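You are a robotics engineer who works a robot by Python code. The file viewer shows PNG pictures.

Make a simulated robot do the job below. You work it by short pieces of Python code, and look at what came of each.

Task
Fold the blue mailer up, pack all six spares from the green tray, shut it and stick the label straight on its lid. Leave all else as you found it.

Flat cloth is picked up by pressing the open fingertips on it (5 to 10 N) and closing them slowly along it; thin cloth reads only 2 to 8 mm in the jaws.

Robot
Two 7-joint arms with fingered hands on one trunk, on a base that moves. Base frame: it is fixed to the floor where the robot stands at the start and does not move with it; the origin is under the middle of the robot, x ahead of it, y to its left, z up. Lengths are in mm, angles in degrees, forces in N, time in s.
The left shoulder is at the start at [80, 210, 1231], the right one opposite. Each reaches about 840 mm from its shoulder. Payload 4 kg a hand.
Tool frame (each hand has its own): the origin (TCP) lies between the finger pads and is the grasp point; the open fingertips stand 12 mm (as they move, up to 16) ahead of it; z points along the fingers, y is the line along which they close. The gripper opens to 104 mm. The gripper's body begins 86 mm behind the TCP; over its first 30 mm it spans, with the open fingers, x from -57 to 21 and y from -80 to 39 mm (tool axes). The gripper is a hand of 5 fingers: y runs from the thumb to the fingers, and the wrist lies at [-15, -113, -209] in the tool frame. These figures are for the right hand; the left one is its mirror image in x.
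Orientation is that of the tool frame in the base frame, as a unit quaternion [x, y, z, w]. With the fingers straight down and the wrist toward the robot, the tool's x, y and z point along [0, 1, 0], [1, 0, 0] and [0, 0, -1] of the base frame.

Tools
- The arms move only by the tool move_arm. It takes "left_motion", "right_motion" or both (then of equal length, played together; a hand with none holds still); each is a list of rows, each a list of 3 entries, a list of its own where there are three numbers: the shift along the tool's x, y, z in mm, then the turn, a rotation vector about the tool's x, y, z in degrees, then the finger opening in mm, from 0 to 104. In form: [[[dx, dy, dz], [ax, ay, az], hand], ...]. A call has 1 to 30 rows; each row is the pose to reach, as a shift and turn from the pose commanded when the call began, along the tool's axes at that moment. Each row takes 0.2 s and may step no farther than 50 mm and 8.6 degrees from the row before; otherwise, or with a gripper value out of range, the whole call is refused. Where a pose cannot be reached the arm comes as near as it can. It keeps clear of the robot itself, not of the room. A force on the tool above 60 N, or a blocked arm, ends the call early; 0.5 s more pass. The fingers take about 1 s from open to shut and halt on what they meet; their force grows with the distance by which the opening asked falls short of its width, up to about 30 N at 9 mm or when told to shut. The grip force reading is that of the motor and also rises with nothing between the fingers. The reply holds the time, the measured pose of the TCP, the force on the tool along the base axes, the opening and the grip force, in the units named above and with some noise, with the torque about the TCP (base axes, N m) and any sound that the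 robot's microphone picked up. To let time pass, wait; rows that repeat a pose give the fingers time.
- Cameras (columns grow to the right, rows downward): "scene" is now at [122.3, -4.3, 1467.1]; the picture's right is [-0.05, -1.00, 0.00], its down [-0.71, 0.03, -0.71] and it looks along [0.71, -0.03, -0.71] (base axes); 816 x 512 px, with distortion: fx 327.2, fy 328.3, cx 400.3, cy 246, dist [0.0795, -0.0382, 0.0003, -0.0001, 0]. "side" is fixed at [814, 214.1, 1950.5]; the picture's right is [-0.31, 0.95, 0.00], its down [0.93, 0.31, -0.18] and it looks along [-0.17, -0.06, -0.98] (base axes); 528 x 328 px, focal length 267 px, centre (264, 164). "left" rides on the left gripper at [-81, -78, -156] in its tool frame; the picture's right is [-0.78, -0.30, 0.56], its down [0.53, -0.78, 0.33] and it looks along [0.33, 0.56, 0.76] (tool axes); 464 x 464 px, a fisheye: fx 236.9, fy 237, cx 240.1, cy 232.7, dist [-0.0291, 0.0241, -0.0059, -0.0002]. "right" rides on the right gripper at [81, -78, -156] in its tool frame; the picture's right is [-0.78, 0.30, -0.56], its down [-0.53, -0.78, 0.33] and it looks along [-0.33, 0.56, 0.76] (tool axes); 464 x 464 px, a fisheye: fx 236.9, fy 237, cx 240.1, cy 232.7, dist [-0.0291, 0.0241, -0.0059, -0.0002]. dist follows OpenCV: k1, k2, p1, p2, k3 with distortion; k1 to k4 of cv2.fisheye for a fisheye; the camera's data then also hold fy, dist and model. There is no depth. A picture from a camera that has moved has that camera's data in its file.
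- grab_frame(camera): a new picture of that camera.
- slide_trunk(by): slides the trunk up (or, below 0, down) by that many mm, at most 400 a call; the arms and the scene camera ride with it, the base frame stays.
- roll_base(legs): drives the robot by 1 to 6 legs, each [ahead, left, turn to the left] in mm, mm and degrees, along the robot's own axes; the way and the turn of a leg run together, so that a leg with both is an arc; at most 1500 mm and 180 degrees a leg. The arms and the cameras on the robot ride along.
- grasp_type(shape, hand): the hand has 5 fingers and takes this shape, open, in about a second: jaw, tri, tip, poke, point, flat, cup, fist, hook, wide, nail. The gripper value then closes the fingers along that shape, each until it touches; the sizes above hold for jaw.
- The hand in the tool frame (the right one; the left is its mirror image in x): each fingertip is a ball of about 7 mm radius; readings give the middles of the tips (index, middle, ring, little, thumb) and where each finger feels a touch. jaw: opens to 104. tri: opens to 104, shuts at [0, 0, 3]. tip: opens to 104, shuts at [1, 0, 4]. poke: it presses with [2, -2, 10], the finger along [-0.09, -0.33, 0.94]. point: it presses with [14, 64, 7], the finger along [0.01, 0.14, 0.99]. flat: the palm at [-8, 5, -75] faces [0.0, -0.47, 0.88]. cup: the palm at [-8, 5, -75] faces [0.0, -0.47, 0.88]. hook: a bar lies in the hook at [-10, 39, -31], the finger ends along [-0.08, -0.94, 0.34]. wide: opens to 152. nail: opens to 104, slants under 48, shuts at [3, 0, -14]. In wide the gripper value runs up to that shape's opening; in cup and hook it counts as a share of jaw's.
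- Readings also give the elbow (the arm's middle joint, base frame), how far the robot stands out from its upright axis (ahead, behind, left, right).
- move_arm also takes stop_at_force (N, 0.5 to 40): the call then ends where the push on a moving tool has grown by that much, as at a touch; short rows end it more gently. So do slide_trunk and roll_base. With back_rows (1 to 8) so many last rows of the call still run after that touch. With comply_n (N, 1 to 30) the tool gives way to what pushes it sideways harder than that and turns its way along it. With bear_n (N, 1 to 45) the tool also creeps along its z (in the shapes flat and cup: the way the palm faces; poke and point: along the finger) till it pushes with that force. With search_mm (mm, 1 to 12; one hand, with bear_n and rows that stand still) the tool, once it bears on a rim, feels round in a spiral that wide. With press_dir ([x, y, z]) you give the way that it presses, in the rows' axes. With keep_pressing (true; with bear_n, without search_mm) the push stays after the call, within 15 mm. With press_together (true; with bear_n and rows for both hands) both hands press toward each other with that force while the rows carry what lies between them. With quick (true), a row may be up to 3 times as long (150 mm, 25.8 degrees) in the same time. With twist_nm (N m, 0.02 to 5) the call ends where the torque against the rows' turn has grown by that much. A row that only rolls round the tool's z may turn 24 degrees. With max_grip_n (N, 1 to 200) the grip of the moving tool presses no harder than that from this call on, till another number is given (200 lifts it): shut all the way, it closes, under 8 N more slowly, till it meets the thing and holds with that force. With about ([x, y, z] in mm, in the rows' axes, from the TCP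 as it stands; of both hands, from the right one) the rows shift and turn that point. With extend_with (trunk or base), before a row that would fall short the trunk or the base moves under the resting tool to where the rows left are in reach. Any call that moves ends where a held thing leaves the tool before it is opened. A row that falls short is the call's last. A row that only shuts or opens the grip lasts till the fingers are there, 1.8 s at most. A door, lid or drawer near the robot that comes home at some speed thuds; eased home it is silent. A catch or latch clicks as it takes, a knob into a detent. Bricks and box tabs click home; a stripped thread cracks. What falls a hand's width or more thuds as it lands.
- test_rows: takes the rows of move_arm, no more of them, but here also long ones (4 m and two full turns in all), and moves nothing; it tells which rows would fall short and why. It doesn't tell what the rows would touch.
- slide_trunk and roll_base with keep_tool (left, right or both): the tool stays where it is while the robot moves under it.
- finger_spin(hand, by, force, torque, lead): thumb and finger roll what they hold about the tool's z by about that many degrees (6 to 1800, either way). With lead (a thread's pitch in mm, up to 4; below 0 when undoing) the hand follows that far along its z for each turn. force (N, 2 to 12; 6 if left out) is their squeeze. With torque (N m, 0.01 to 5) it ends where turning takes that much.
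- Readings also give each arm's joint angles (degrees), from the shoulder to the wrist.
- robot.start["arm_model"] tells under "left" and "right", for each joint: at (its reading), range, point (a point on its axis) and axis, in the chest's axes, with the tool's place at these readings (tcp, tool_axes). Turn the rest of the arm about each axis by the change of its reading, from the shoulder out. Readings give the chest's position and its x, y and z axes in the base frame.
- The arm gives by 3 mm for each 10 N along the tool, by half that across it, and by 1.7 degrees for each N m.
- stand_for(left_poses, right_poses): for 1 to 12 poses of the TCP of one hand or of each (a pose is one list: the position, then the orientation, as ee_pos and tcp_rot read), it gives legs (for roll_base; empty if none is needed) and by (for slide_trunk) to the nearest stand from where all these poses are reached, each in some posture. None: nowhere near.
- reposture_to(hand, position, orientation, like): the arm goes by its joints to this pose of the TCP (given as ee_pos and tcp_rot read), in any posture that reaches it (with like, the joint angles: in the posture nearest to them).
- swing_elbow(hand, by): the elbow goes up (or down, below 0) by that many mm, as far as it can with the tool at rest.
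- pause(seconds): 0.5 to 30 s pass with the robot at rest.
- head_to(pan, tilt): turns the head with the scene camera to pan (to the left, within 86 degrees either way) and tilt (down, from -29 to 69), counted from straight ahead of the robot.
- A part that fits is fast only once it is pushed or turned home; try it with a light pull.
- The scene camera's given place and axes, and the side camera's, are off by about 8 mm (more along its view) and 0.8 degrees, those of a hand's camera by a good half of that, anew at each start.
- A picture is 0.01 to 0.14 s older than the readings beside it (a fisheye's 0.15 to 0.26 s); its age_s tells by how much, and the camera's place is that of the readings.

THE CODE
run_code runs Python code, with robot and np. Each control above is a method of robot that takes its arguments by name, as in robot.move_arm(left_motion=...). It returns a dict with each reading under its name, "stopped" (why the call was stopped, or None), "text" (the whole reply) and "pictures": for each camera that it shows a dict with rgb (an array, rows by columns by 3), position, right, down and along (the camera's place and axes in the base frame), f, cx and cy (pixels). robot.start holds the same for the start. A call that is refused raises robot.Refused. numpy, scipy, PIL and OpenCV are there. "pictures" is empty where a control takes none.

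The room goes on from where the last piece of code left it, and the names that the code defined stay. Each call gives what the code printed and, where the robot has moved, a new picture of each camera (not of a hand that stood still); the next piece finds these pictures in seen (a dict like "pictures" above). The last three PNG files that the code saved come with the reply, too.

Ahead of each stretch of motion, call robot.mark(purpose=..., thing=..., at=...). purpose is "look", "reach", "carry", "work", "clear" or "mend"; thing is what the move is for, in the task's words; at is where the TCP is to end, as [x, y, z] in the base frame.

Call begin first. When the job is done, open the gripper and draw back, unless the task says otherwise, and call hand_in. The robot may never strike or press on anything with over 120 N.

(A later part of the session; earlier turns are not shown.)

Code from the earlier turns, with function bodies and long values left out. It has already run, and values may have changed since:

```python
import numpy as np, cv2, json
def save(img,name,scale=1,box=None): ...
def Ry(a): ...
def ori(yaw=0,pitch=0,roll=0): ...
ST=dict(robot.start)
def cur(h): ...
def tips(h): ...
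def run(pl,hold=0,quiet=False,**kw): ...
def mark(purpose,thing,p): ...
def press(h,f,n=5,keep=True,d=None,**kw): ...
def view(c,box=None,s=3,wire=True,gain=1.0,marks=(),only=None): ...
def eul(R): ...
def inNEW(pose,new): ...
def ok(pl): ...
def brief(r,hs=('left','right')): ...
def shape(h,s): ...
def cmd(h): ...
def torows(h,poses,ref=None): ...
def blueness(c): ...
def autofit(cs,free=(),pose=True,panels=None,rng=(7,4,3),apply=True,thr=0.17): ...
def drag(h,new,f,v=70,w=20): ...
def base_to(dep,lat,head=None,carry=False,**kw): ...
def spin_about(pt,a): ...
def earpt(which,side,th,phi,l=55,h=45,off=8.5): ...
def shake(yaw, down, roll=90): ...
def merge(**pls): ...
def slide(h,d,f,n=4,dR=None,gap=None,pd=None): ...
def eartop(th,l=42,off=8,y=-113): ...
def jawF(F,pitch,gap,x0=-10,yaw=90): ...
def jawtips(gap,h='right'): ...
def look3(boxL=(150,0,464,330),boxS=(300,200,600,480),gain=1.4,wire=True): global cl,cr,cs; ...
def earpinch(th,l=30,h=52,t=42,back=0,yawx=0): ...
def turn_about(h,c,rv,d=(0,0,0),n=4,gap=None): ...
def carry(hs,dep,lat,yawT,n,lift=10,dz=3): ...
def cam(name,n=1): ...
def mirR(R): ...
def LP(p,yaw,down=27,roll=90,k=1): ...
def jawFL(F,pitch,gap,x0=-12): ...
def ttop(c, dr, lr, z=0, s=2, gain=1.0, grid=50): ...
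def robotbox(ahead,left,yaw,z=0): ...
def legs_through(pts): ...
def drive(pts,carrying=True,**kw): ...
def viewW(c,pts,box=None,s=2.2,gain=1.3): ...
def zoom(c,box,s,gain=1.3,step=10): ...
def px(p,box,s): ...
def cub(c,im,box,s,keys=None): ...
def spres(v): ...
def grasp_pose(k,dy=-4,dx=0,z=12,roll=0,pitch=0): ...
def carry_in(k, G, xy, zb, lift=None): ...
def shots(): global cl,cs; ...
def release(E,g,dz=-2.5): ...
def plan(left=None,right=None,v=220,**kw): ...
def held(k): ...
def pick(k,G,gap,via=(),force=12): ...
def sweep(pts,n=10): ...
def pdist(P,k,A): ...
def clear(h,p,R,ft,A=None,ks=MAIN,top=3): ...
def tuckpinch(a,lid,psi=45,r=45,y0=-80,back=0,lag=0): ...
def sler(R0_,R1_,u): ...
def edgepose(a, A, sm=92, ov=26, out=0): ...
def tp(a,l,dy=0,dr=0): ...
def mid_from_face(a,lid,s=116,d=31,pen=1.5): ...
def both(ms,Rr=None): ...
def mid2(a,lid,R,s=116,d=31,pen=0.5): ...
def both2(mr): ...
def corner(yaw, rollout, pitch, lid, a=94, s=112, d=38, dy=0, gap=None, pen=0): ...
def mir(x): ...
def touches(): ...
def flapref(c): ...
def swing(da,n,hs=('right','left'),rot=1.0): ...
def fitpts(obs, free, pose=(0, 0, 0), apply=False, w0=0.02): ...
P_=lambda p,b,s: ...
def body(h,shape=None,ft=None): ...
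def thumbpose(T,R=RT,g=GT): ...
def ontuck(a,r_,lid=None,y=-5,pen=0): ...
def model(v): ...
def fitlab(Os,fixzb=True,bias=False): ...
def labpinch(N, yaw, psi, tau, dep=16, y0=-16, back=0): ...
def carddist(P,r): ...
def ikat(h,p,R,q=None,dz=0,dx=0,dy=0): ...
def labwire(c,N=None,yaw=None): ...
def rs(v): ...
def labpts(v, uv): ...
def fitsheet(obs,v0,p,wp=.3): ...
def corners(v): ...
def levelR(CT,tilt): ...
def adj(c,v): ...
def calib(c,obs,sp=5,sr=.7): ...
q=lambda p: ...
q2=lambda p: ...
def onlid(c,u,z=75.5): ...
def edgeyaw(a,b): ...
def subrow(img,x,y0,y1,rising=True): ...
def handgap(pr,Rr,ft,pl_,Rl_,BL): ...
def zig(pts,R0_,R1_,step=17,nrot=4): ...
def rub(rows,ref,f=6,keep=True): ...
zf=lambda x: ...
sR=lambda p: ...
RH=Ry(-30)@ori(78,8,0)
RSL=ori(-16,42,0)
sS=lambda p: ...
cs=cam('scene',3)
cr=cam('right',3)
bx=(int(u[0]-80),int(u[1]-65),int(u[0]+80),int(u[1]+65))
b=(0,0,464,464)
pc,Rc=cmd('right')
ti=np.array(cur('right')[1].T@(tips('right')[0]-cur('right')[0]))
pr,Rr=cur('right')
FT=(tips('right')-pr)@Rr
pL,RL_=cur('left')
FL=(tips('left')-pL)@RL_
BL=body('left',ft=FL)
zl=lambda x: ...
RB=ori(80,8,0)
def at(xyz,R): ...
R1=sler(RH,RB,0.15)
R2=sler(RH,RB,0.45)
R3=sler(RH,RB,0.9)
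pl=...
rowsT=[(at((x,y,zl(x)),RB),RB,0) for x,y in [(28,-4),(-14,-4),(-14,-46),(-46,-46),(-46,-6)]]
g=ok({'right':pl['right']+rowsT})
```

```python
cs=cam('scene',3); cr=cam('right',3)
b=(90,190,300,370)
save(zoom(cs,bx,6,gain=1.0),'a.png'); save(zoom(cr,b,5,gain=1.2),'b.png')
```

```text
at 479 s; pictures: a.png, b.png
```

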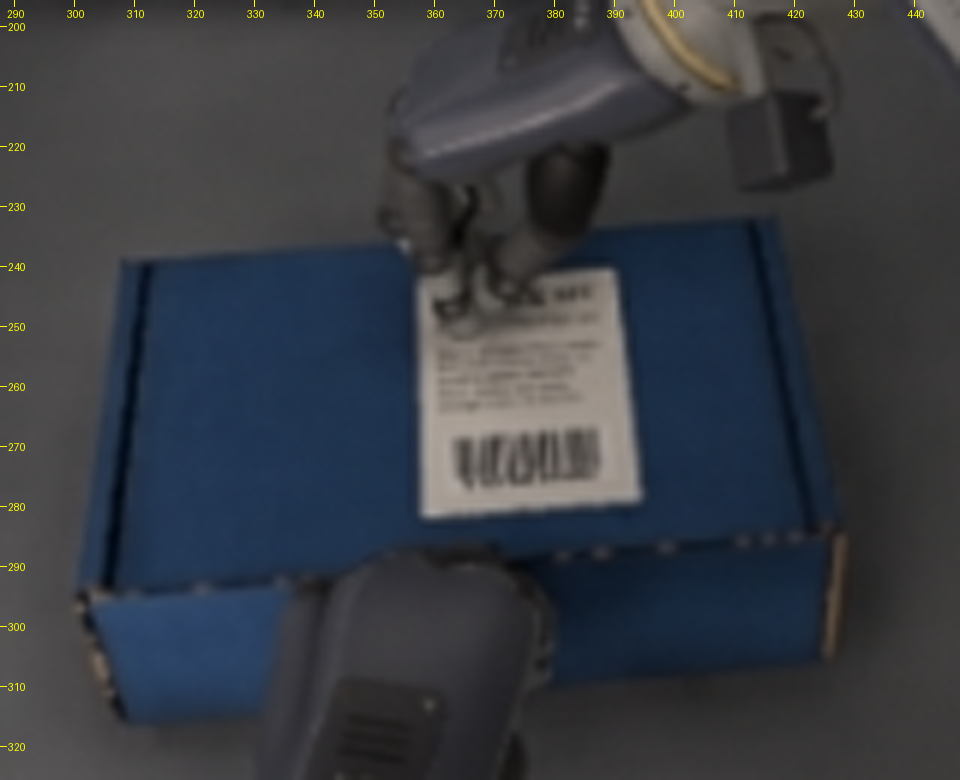

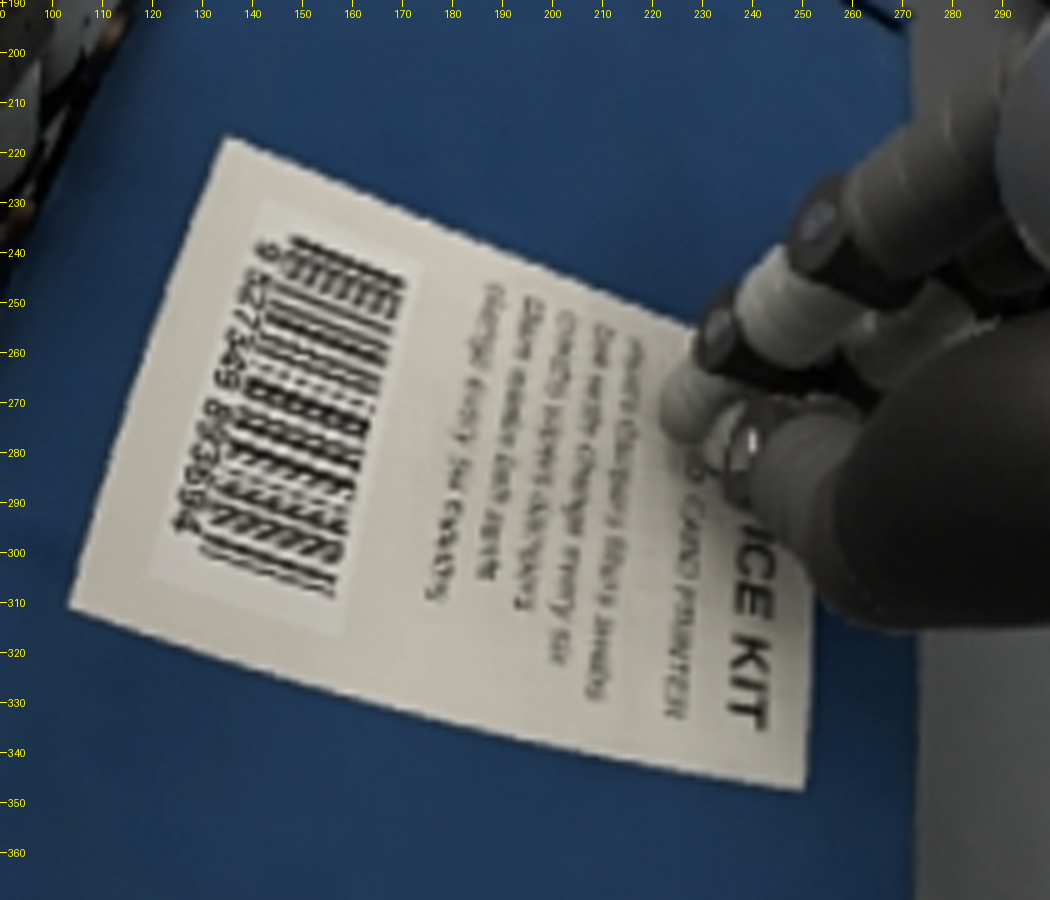

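```python
def zigi(pts,step=13):
    pc,Rc=cmd('right'); T0=pc+Rc@FT[0]
    P=np.array([T0[:2]]+list(pts),float); rows=[]
    for a,b in zip(P[:-1],P[1:]):
        n=max(1,int(np.ceil(np.linalg.norm(b-a)/step)))
        for i in range(1,n+1):
            xy=a+(b-a)*i/n; rows.append((np.r_[xy,T0[2]]-Rc@FT[0],Rc,0.))
    return rows,(pc,Rc)
rows,ref=zigi([(15,2),(-14,2),(-16,-50)]); print(len(rows))
mark('work','label',rows[-1][0]); r=rub(rows,ref,f=4.5,keep=True); print(tips('right'),ST['right_touch'],ST['left_force'])
cs=cam('scene',2); cr=cam('right',1)
save(zoom(cs,bx,6,gain=1.0),'a.png'); save(view(cr,s=2,wire=False),'b.png')
```

```text
10
t 481.6 stopped: None
  right p [ -9.  -54.6  83.8] eul [80.  8. -0.] F [0.  1.2 4.2]  gap 0.2 grip 25.3 q [7, 62, -40, 45, 76, -77, -65]
  | left_touch: [-, -, [30.5, 20.8, -6.3], -, -]
  | right_still pressing with: 4.5
[[-15.7 -48.7  80.5]
 [  2.3 -53.5  81.1]
 [ 18.4 -54.9  84.6]
 [ 33.8 -58.5  96.7]
 [ -7.8 -51.8  85.1]] [[10.4, 13.5, 11.8], None, None, None, None] [-2.1, -0.7, 0.1]
at 482 s; pictures: scene, right, side, a.png, b.png
```

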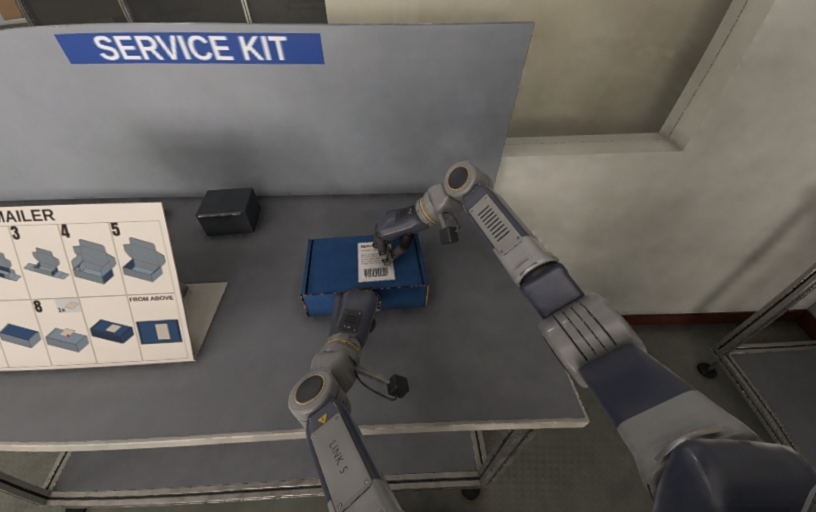

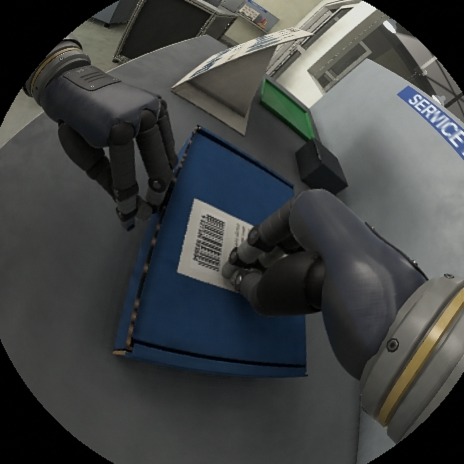

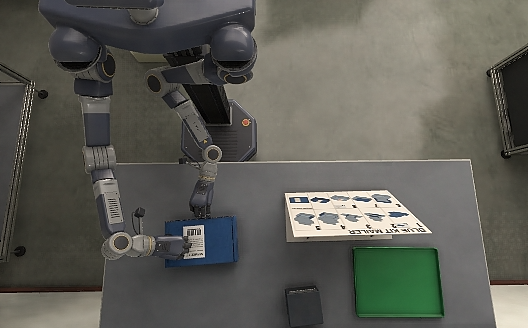

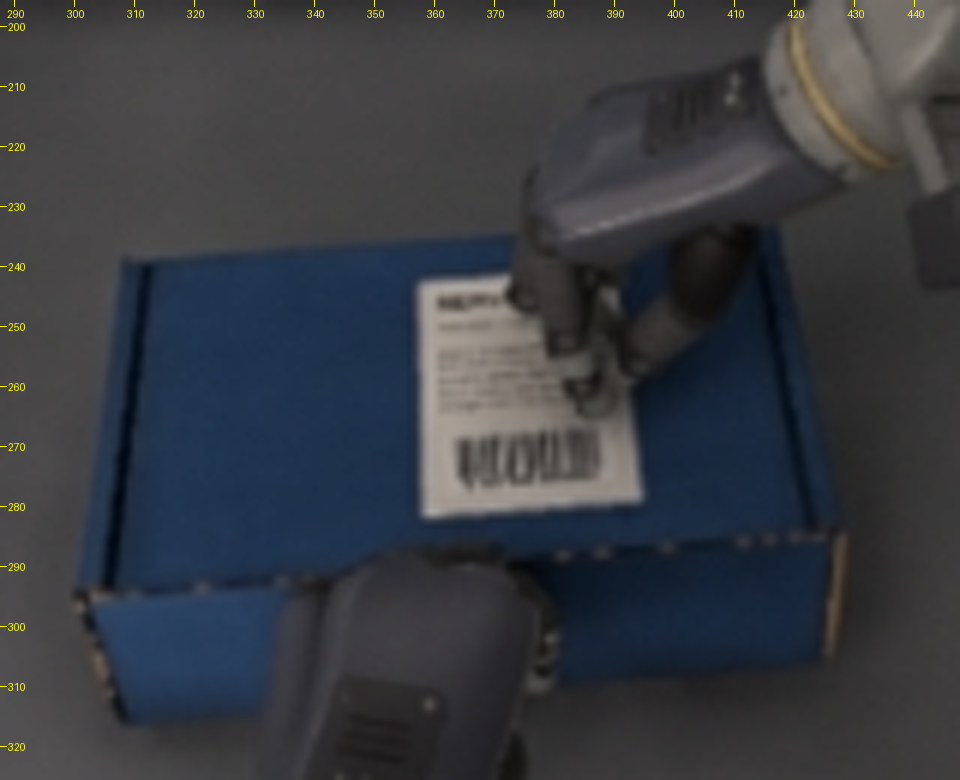

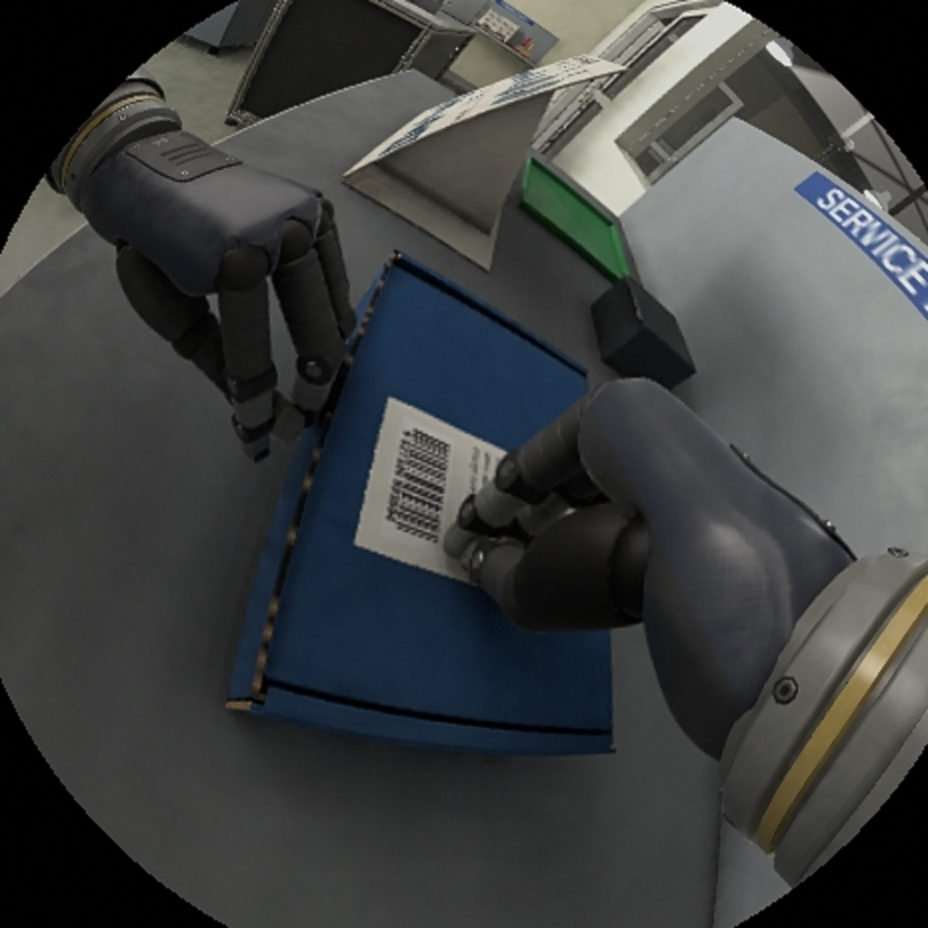

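```python
rows,ref=zigi([(-32,-52),(-32,3),(-49,3),(-49,-54)],step=14); print(len(rows), ok({'right':rows}))
mark('work','label',rows[-1][0]); r=rub(rows,ref,f=5,keep=False); print(tips('right'),ST['right_touch'],ST['left_force'])
cs=cam('scene',2); cr=cam('right',1); cl=cam('left',1)
save(zoom(cs,bx,6,gain=1.0),'a.png'); save(view(cr,s=2,wire=False),'b.png'); save(view(cl,s=2,wire=False),'c.png')
```

```text
13 True
t 484.7 stopped: None
  right p [-44.5 -60.8  83.3] eul [80.  8. -0.] F [0.7 0.9 3.7]  gap 0.2 grip 24.6 q [12, 55, -40, 58, 72, -80, -60]
  | left_touch: [-, -, [30.8, 21.2, -5.6], -, -]
[[-51.2 -54.9  80. ]
 [-32.4 -58.   80.6]
 [-17.1 -61.1  84.1]
 [ -1.8 -64.8  96.3]
 [-43.3 -58.   84.6]] [[10.4, 13.5, 11.8], None, None, None, None] [-1.6, -1.3, 0.1]
at 485 s; pictures: scene, right, side, a.png, b.png, c.png
```

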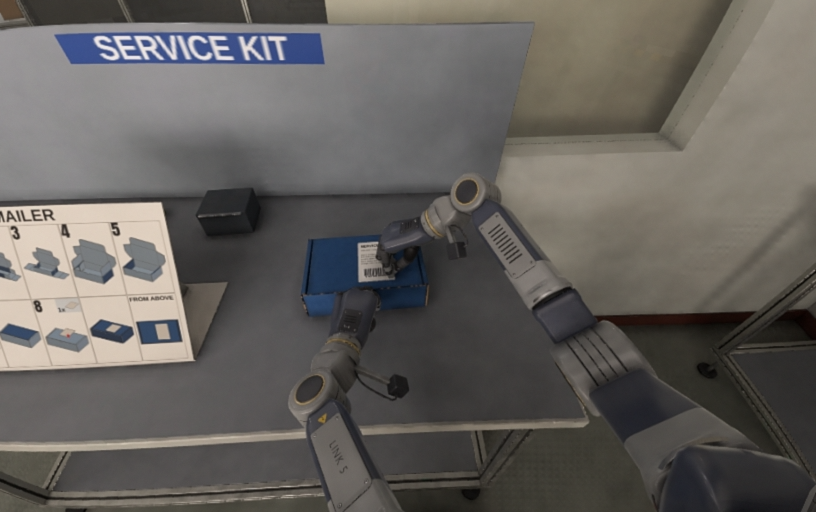

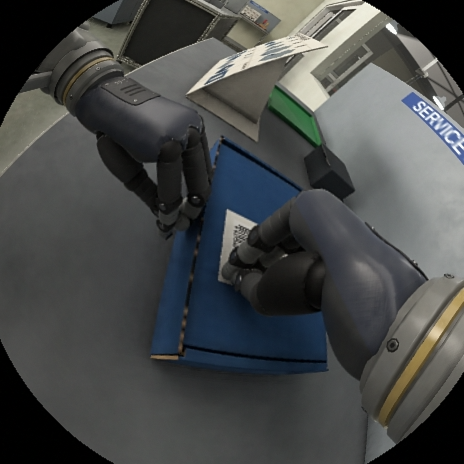

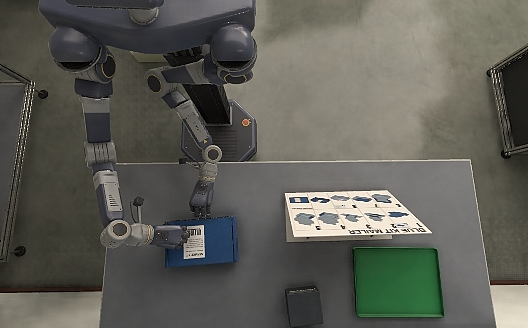

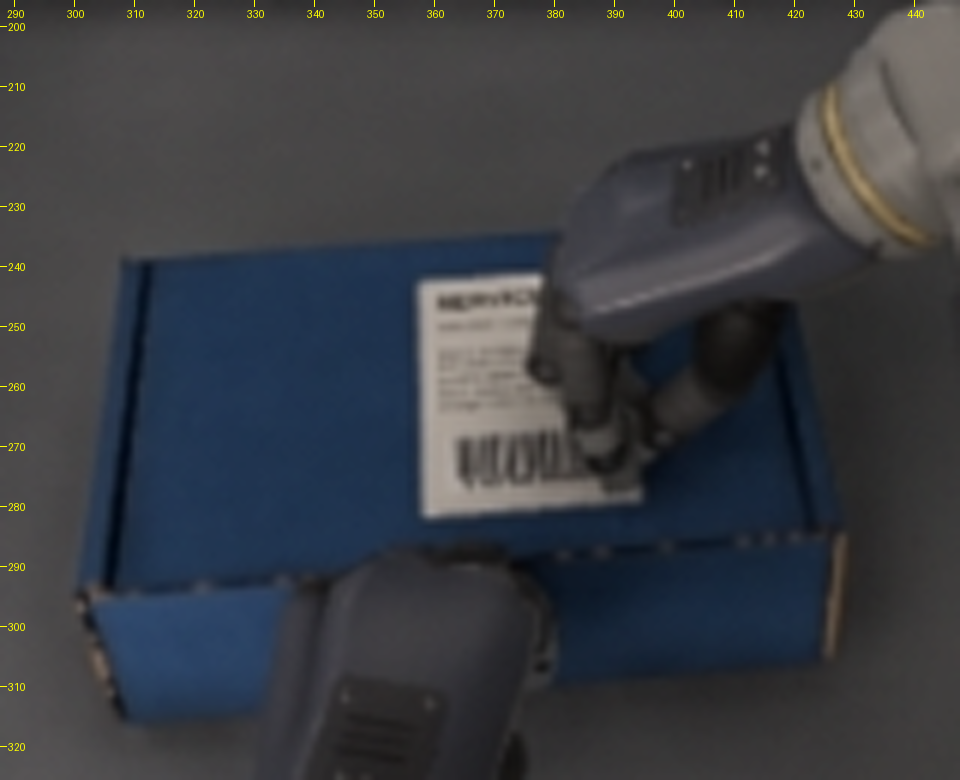

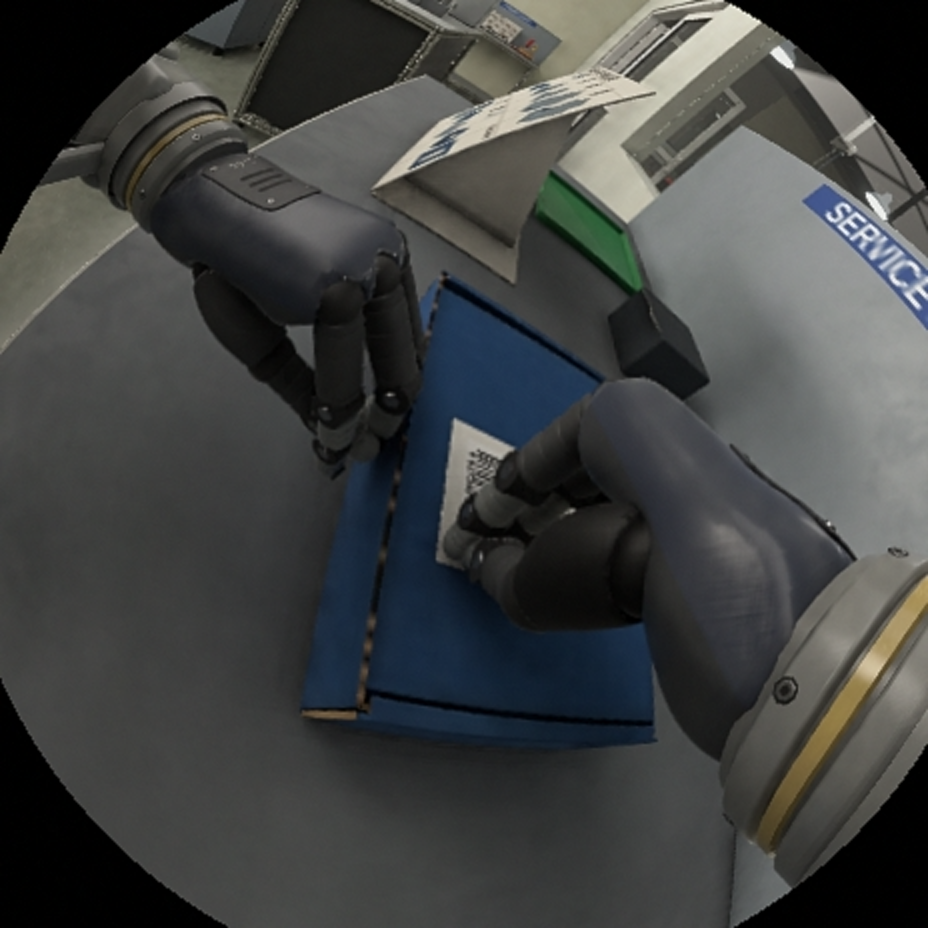

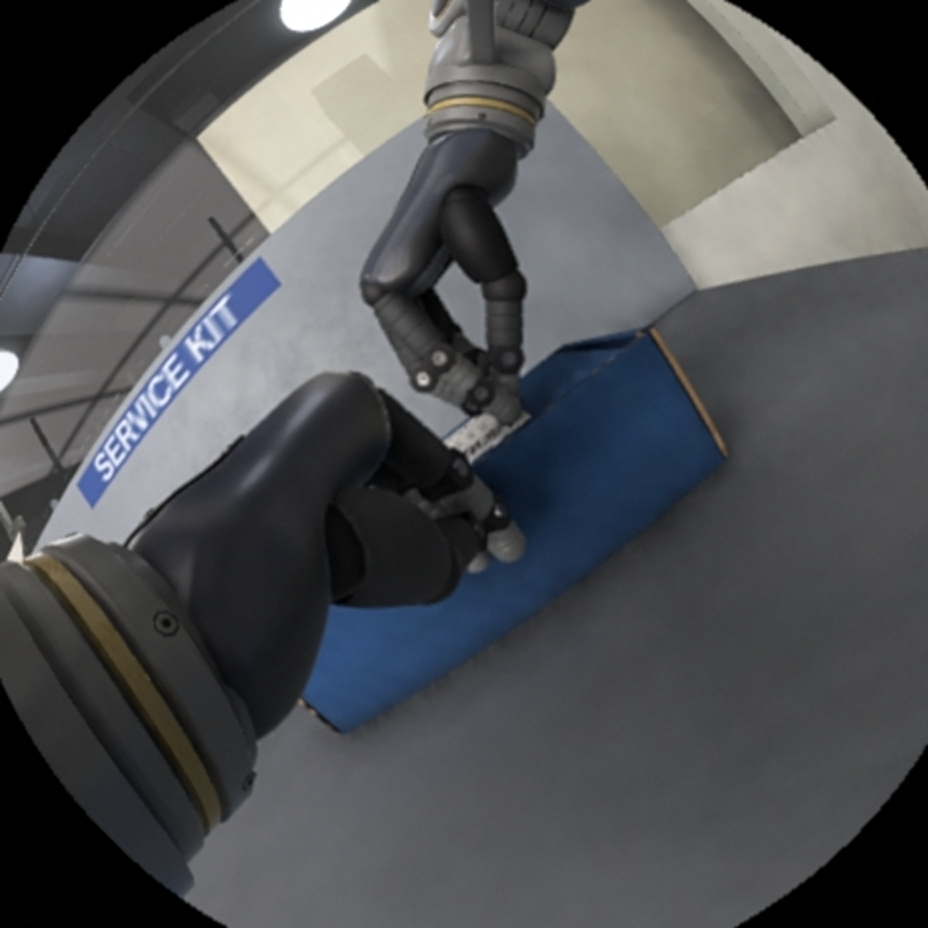

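```python
RRe=ori(62,15,0); RLe=ori(-25,38,0)
pl=plan(right=[((-45,-63,118),RB,0,150),((-90,-140,200),sler(RB,RRe,.6),60),((-130,-200,225),RRe,104)],
        left=[((-128,-6,52),RSL,0,110),((-160,50,130),sler(RSL,RLe,.5),55),((-170,130,205),RLe,104)],smooth=0.15)
print(len(pl['right']), ok(pl))
for (p,R,g),(p2,R2,g2) in zip(pl['right'],pl['left']):
    fr=jawtips(g,'right'); fl=jawtips(g2,'left')
    print(p.round(0),round(g),clear('right',p,R,fr,top=1),p2.round(0),round(g2),clear('left',p2,R2,fl,top=1),handgap(p,R,fr,p2,R2,body('left',ft=fl)))
print(robot.test_rows(left_motion=torows('left',pl['left']),right_motion=torows('right',pl['right']))['text'])
```

```text
8 True
[-45. -62.  97.] 0 [(10, 'lid', 'thumb')] [-111.  -11.   49.] 0 [(5, 'front', 'ring')] (61, 'index', 'index')
[-49. -69. 119.] 1 [(33, 'lid', 'thumb')] [-126.   -3.   57.] 0 [(20, 'front', 'ring')] (83, 'index', 'index')
[-60. -89. 146.] 21 [(57, 'inR', 'thumb')] [-140.   15.   81.] 21 [(30, 'front', 'ring')] (98, 'index', 'index')
[ -75. -115.  173.] 40 [(81, 'front', 'thumb')] [-152.   37.  111.] 42 [(57, 'front', 'middle')] (118, 'index', 'index')
[ -91. -140.  196.] 60 [(112, 'front', 'thumb')] [-161.   62.  140.] 62 [(87, 'front', 'middle')] (145, 'index', 'index')
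[-108. -166.  211.] 79 [(134, 'front', 'middle')] [-165.   92.  169.] 81 [(118, 'front', 'middle')] (182, 'index', 'index')
[-122. -188.  220.] 95 [(147, 'front', 'middle')] [-168.  116.  192.] 96 [(137, 'front', 'thumb')] (215, 'index', 'index')
[-130. -200.  225.] 104 [(155, 'front', 'middle')] [-170.  130.  205.] 104 [(149, 'front', 'thumb')] (235, 'index', 'index')
every row is in reach
left fingertips at the last pose, as now bent (base frame): [[767.0, 73.0, 1055.0], [772.0, 89.0, 1057.0], [771.0, 106.0, 1059.0], [767.0, 122.0, 1071.0], [776.0, 79.0, 1070.0]]
right fingertips at the last pose, as now bent (base frame): [[924.0, -205.0, 1072.0], [942.0, -207.0, 1073.0], [958.0, -210.0, 1076.0], [974.0, -213.0, 1088.0], [932.0, -208.0, 1076.0]]
at 488 s; pictures: scene, side
```

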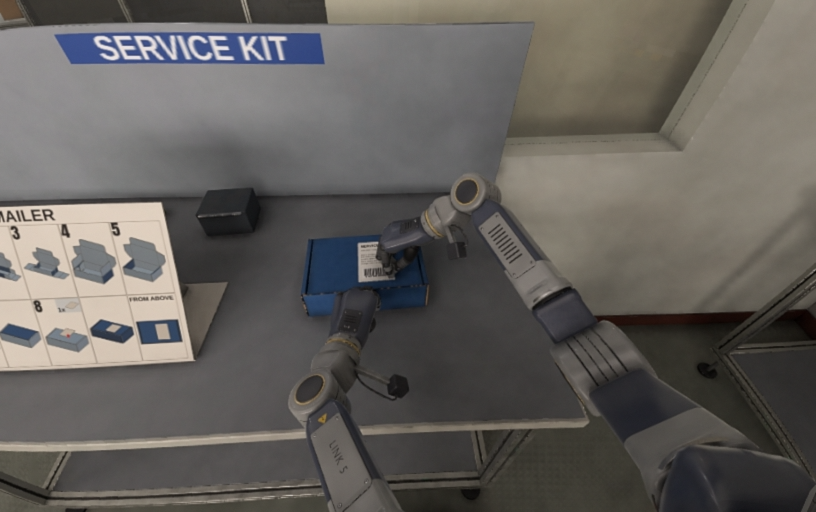

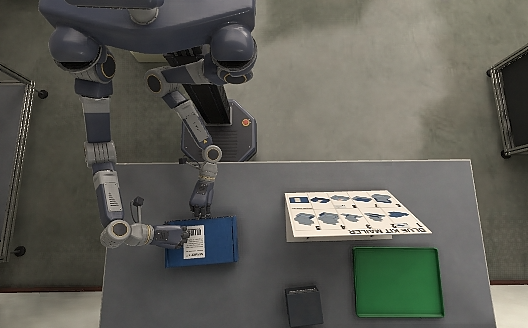

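```python
mark('clear','blue mailer',pl['right'][-1][0]); r=run(pl)
cs=cam('scene',3); cr=cam('right',2); cl=cam('left',2)
save(zoom(cs,bx,6,gain=1.1),'a.png'); save(view(cr,s=2,wire=False,gain=1.2),'b.png'); save(view(cl,s=2,wire=False,gain=1.2),'c.png')
```

```text
t 490.9 stopped: None
  left p [-173.   130.8  203.9] eul [-25.  38.  -0.] F [-0.5  0.2  0.1]  gap 99.9 grip 0.1 q [-63, 42, 103, 136, -150, 97, 115]
  right p [-127.6 -200.6  223.1] eul [62. 15.  0.] F [ 0.1 -0.5 -1.2]  gap 102.8 grip 0.2 q [37, 51, -31, 95, 75, -98, -36]
at 491 s; pictures: scene, right, left, side, a.png, b.png, c.png
```

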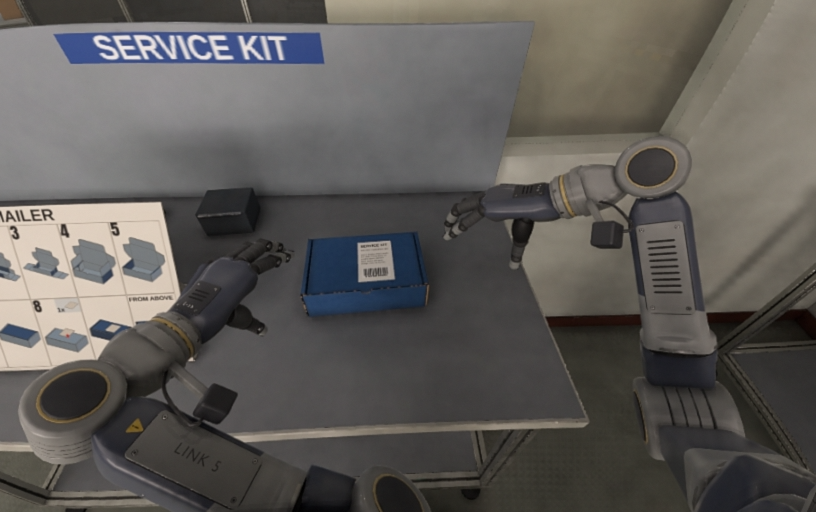

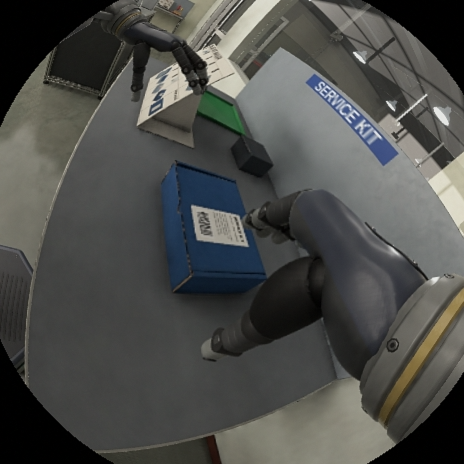

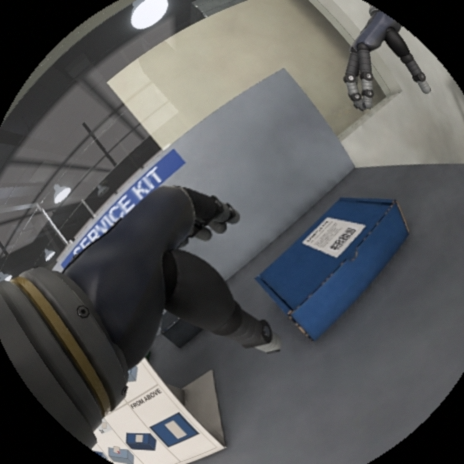

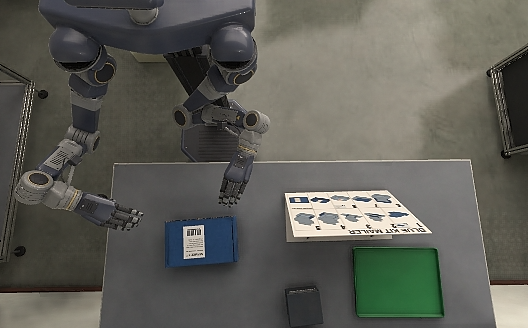

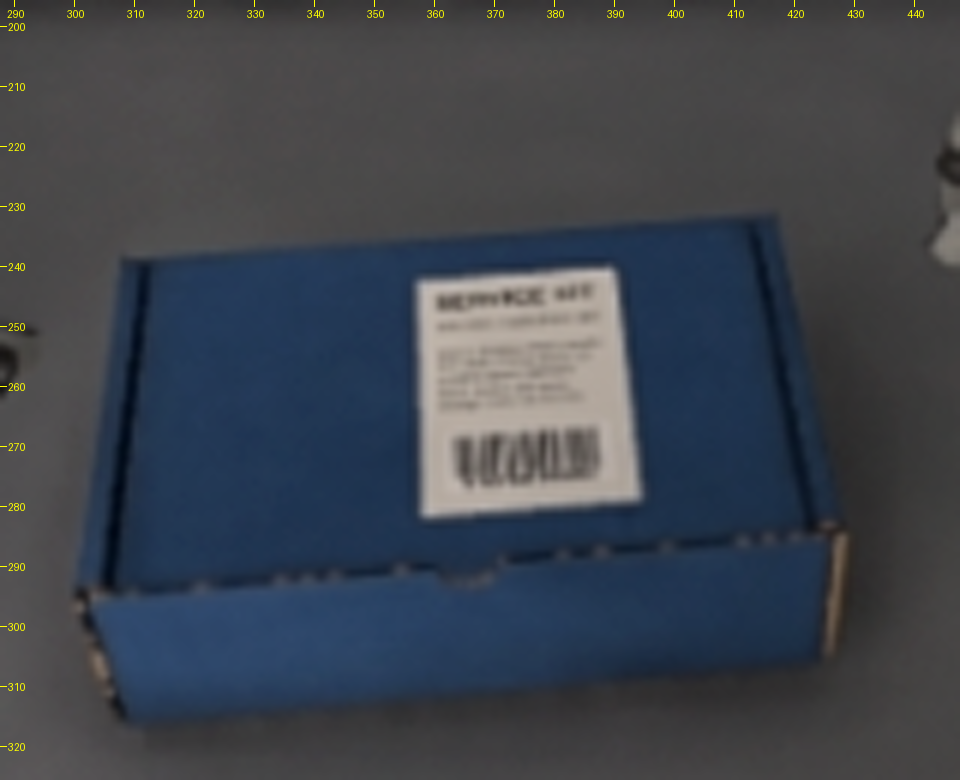

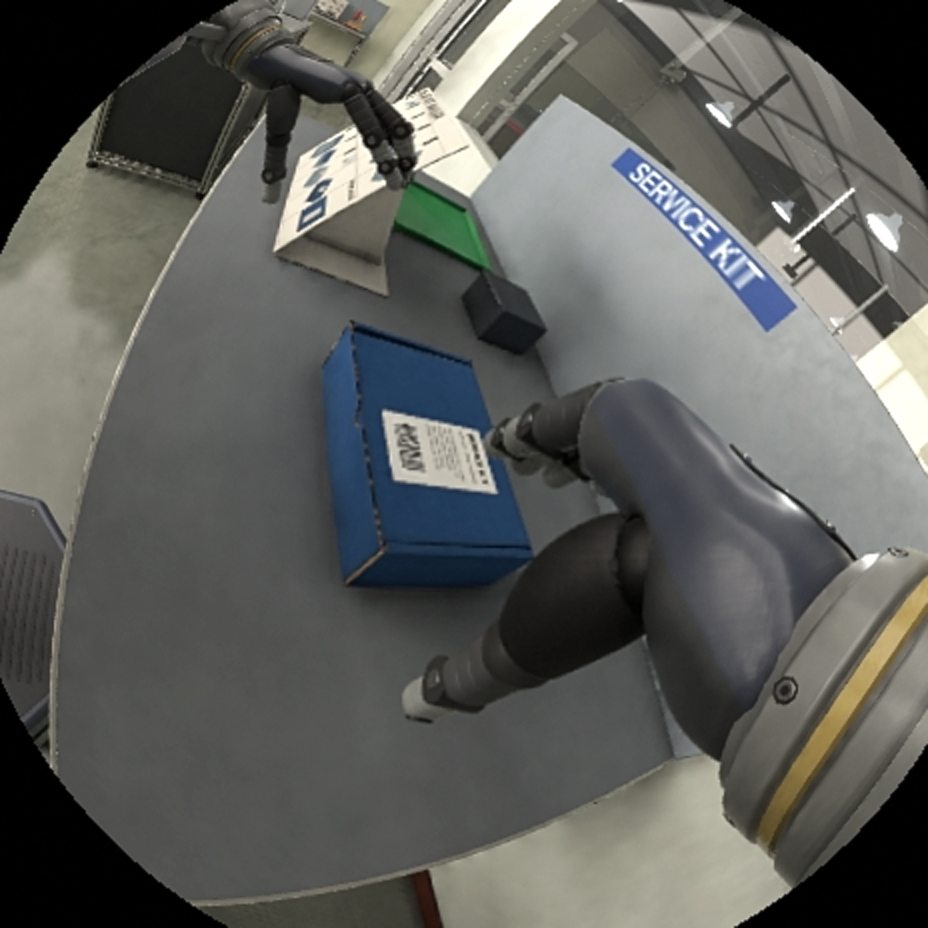

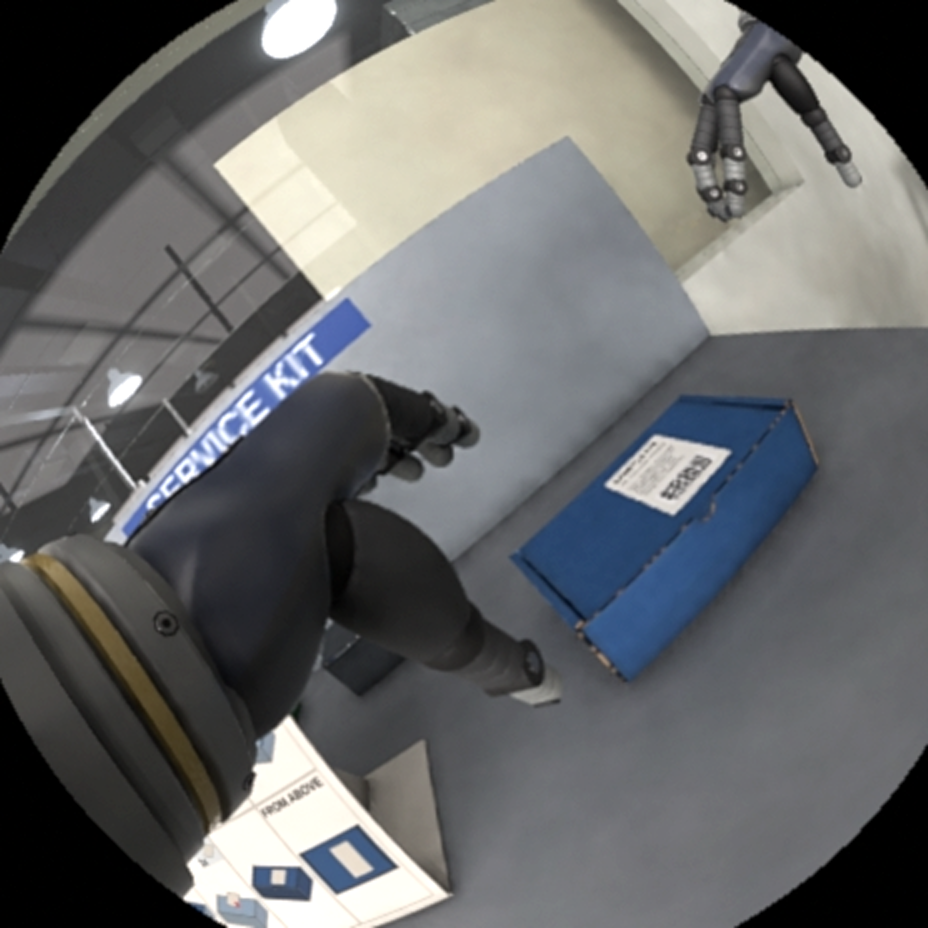

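```python
cs=cam('scene',4); cd=cam('side',3)
L=[onlid(cs,P_(p,bx,6)) for p in [(417,281),(615,267),(642,500),(422,519)]]
Bx=[onlid(cs,P_(p,bx,6)) for p in [(123,260),(778,213),(845,531),(78,598)]]
def angs(Q):
    a=lambda u,v:np.degrees(np.arctan2(*(v-u)[[1,0]]))
    return np.round([a(Q[3],Q[0]),a(Q[2],Q[1]),a(Q[1],Q[0])-90,a(Q[2],Q[3])-90],1)
print('label',angs(L),np.mean(L,0).round(1),'box',angs(Bx),np.mean(Bx,0).round(1))
s0=robot.start['pictures']['side']['rgb']
b=(80,140,500,328)
A=np.vstack([s0[b[1]:b[3],b[0]:b[2]],cd['rgb'][b[1]:b[3],b[0]:b[2]].astype(np.uint8)])
save(A,'a.png',2.5); save(zoom(cs,bx,6,gain=1.3),'b.png')
```

```text
label [0.8 0.5 0.5 0.9] [  2.2 -15.1  75.5] box [0.8 0.7 0.8 0.8] [ 3.4  7.7 75.5]
at 491 s; pictures: a.png, b.png
```

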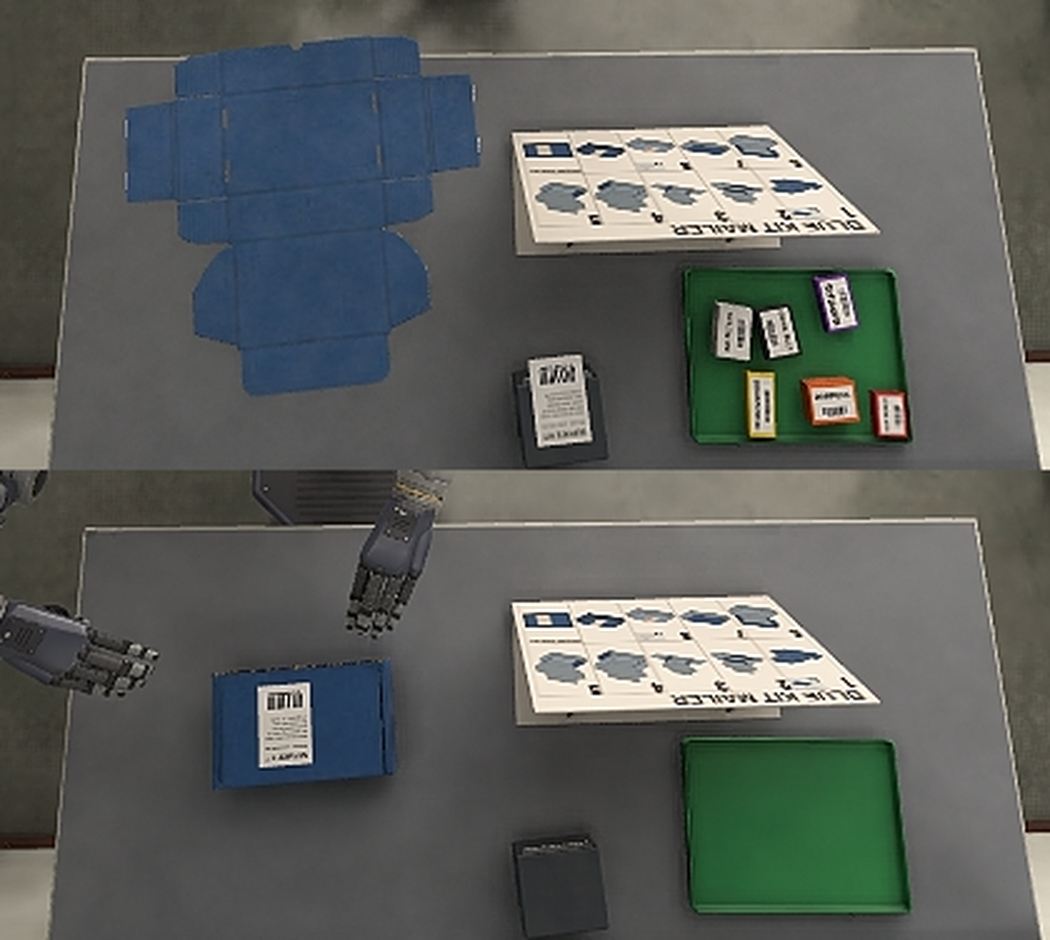

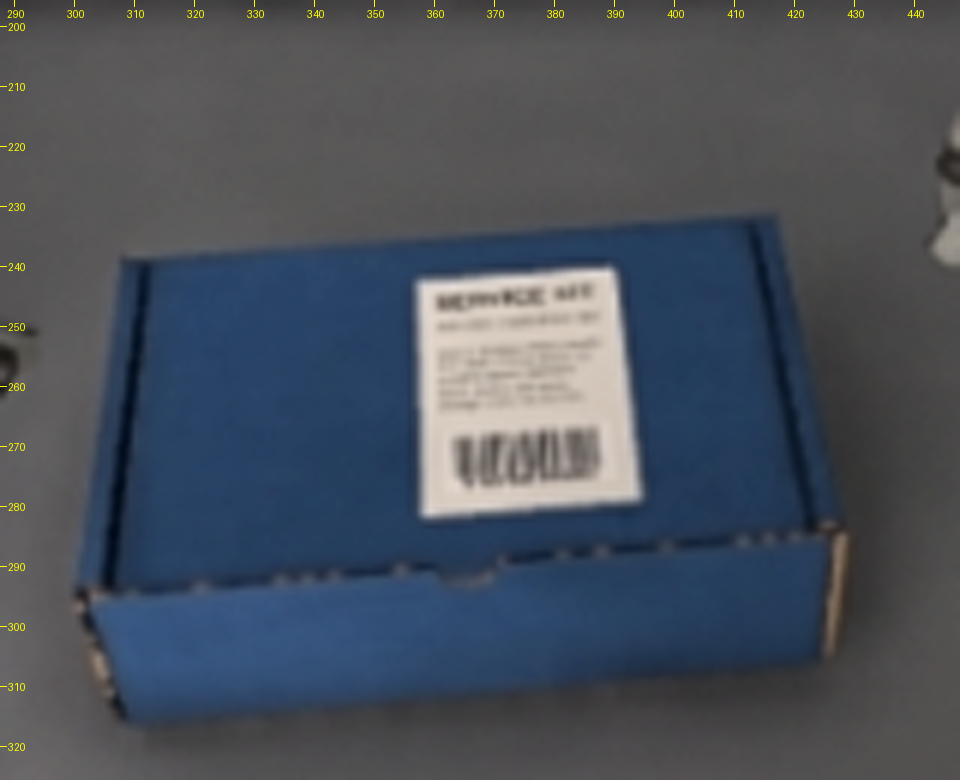

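Request:
hand_in()

```text
Handed in.
```

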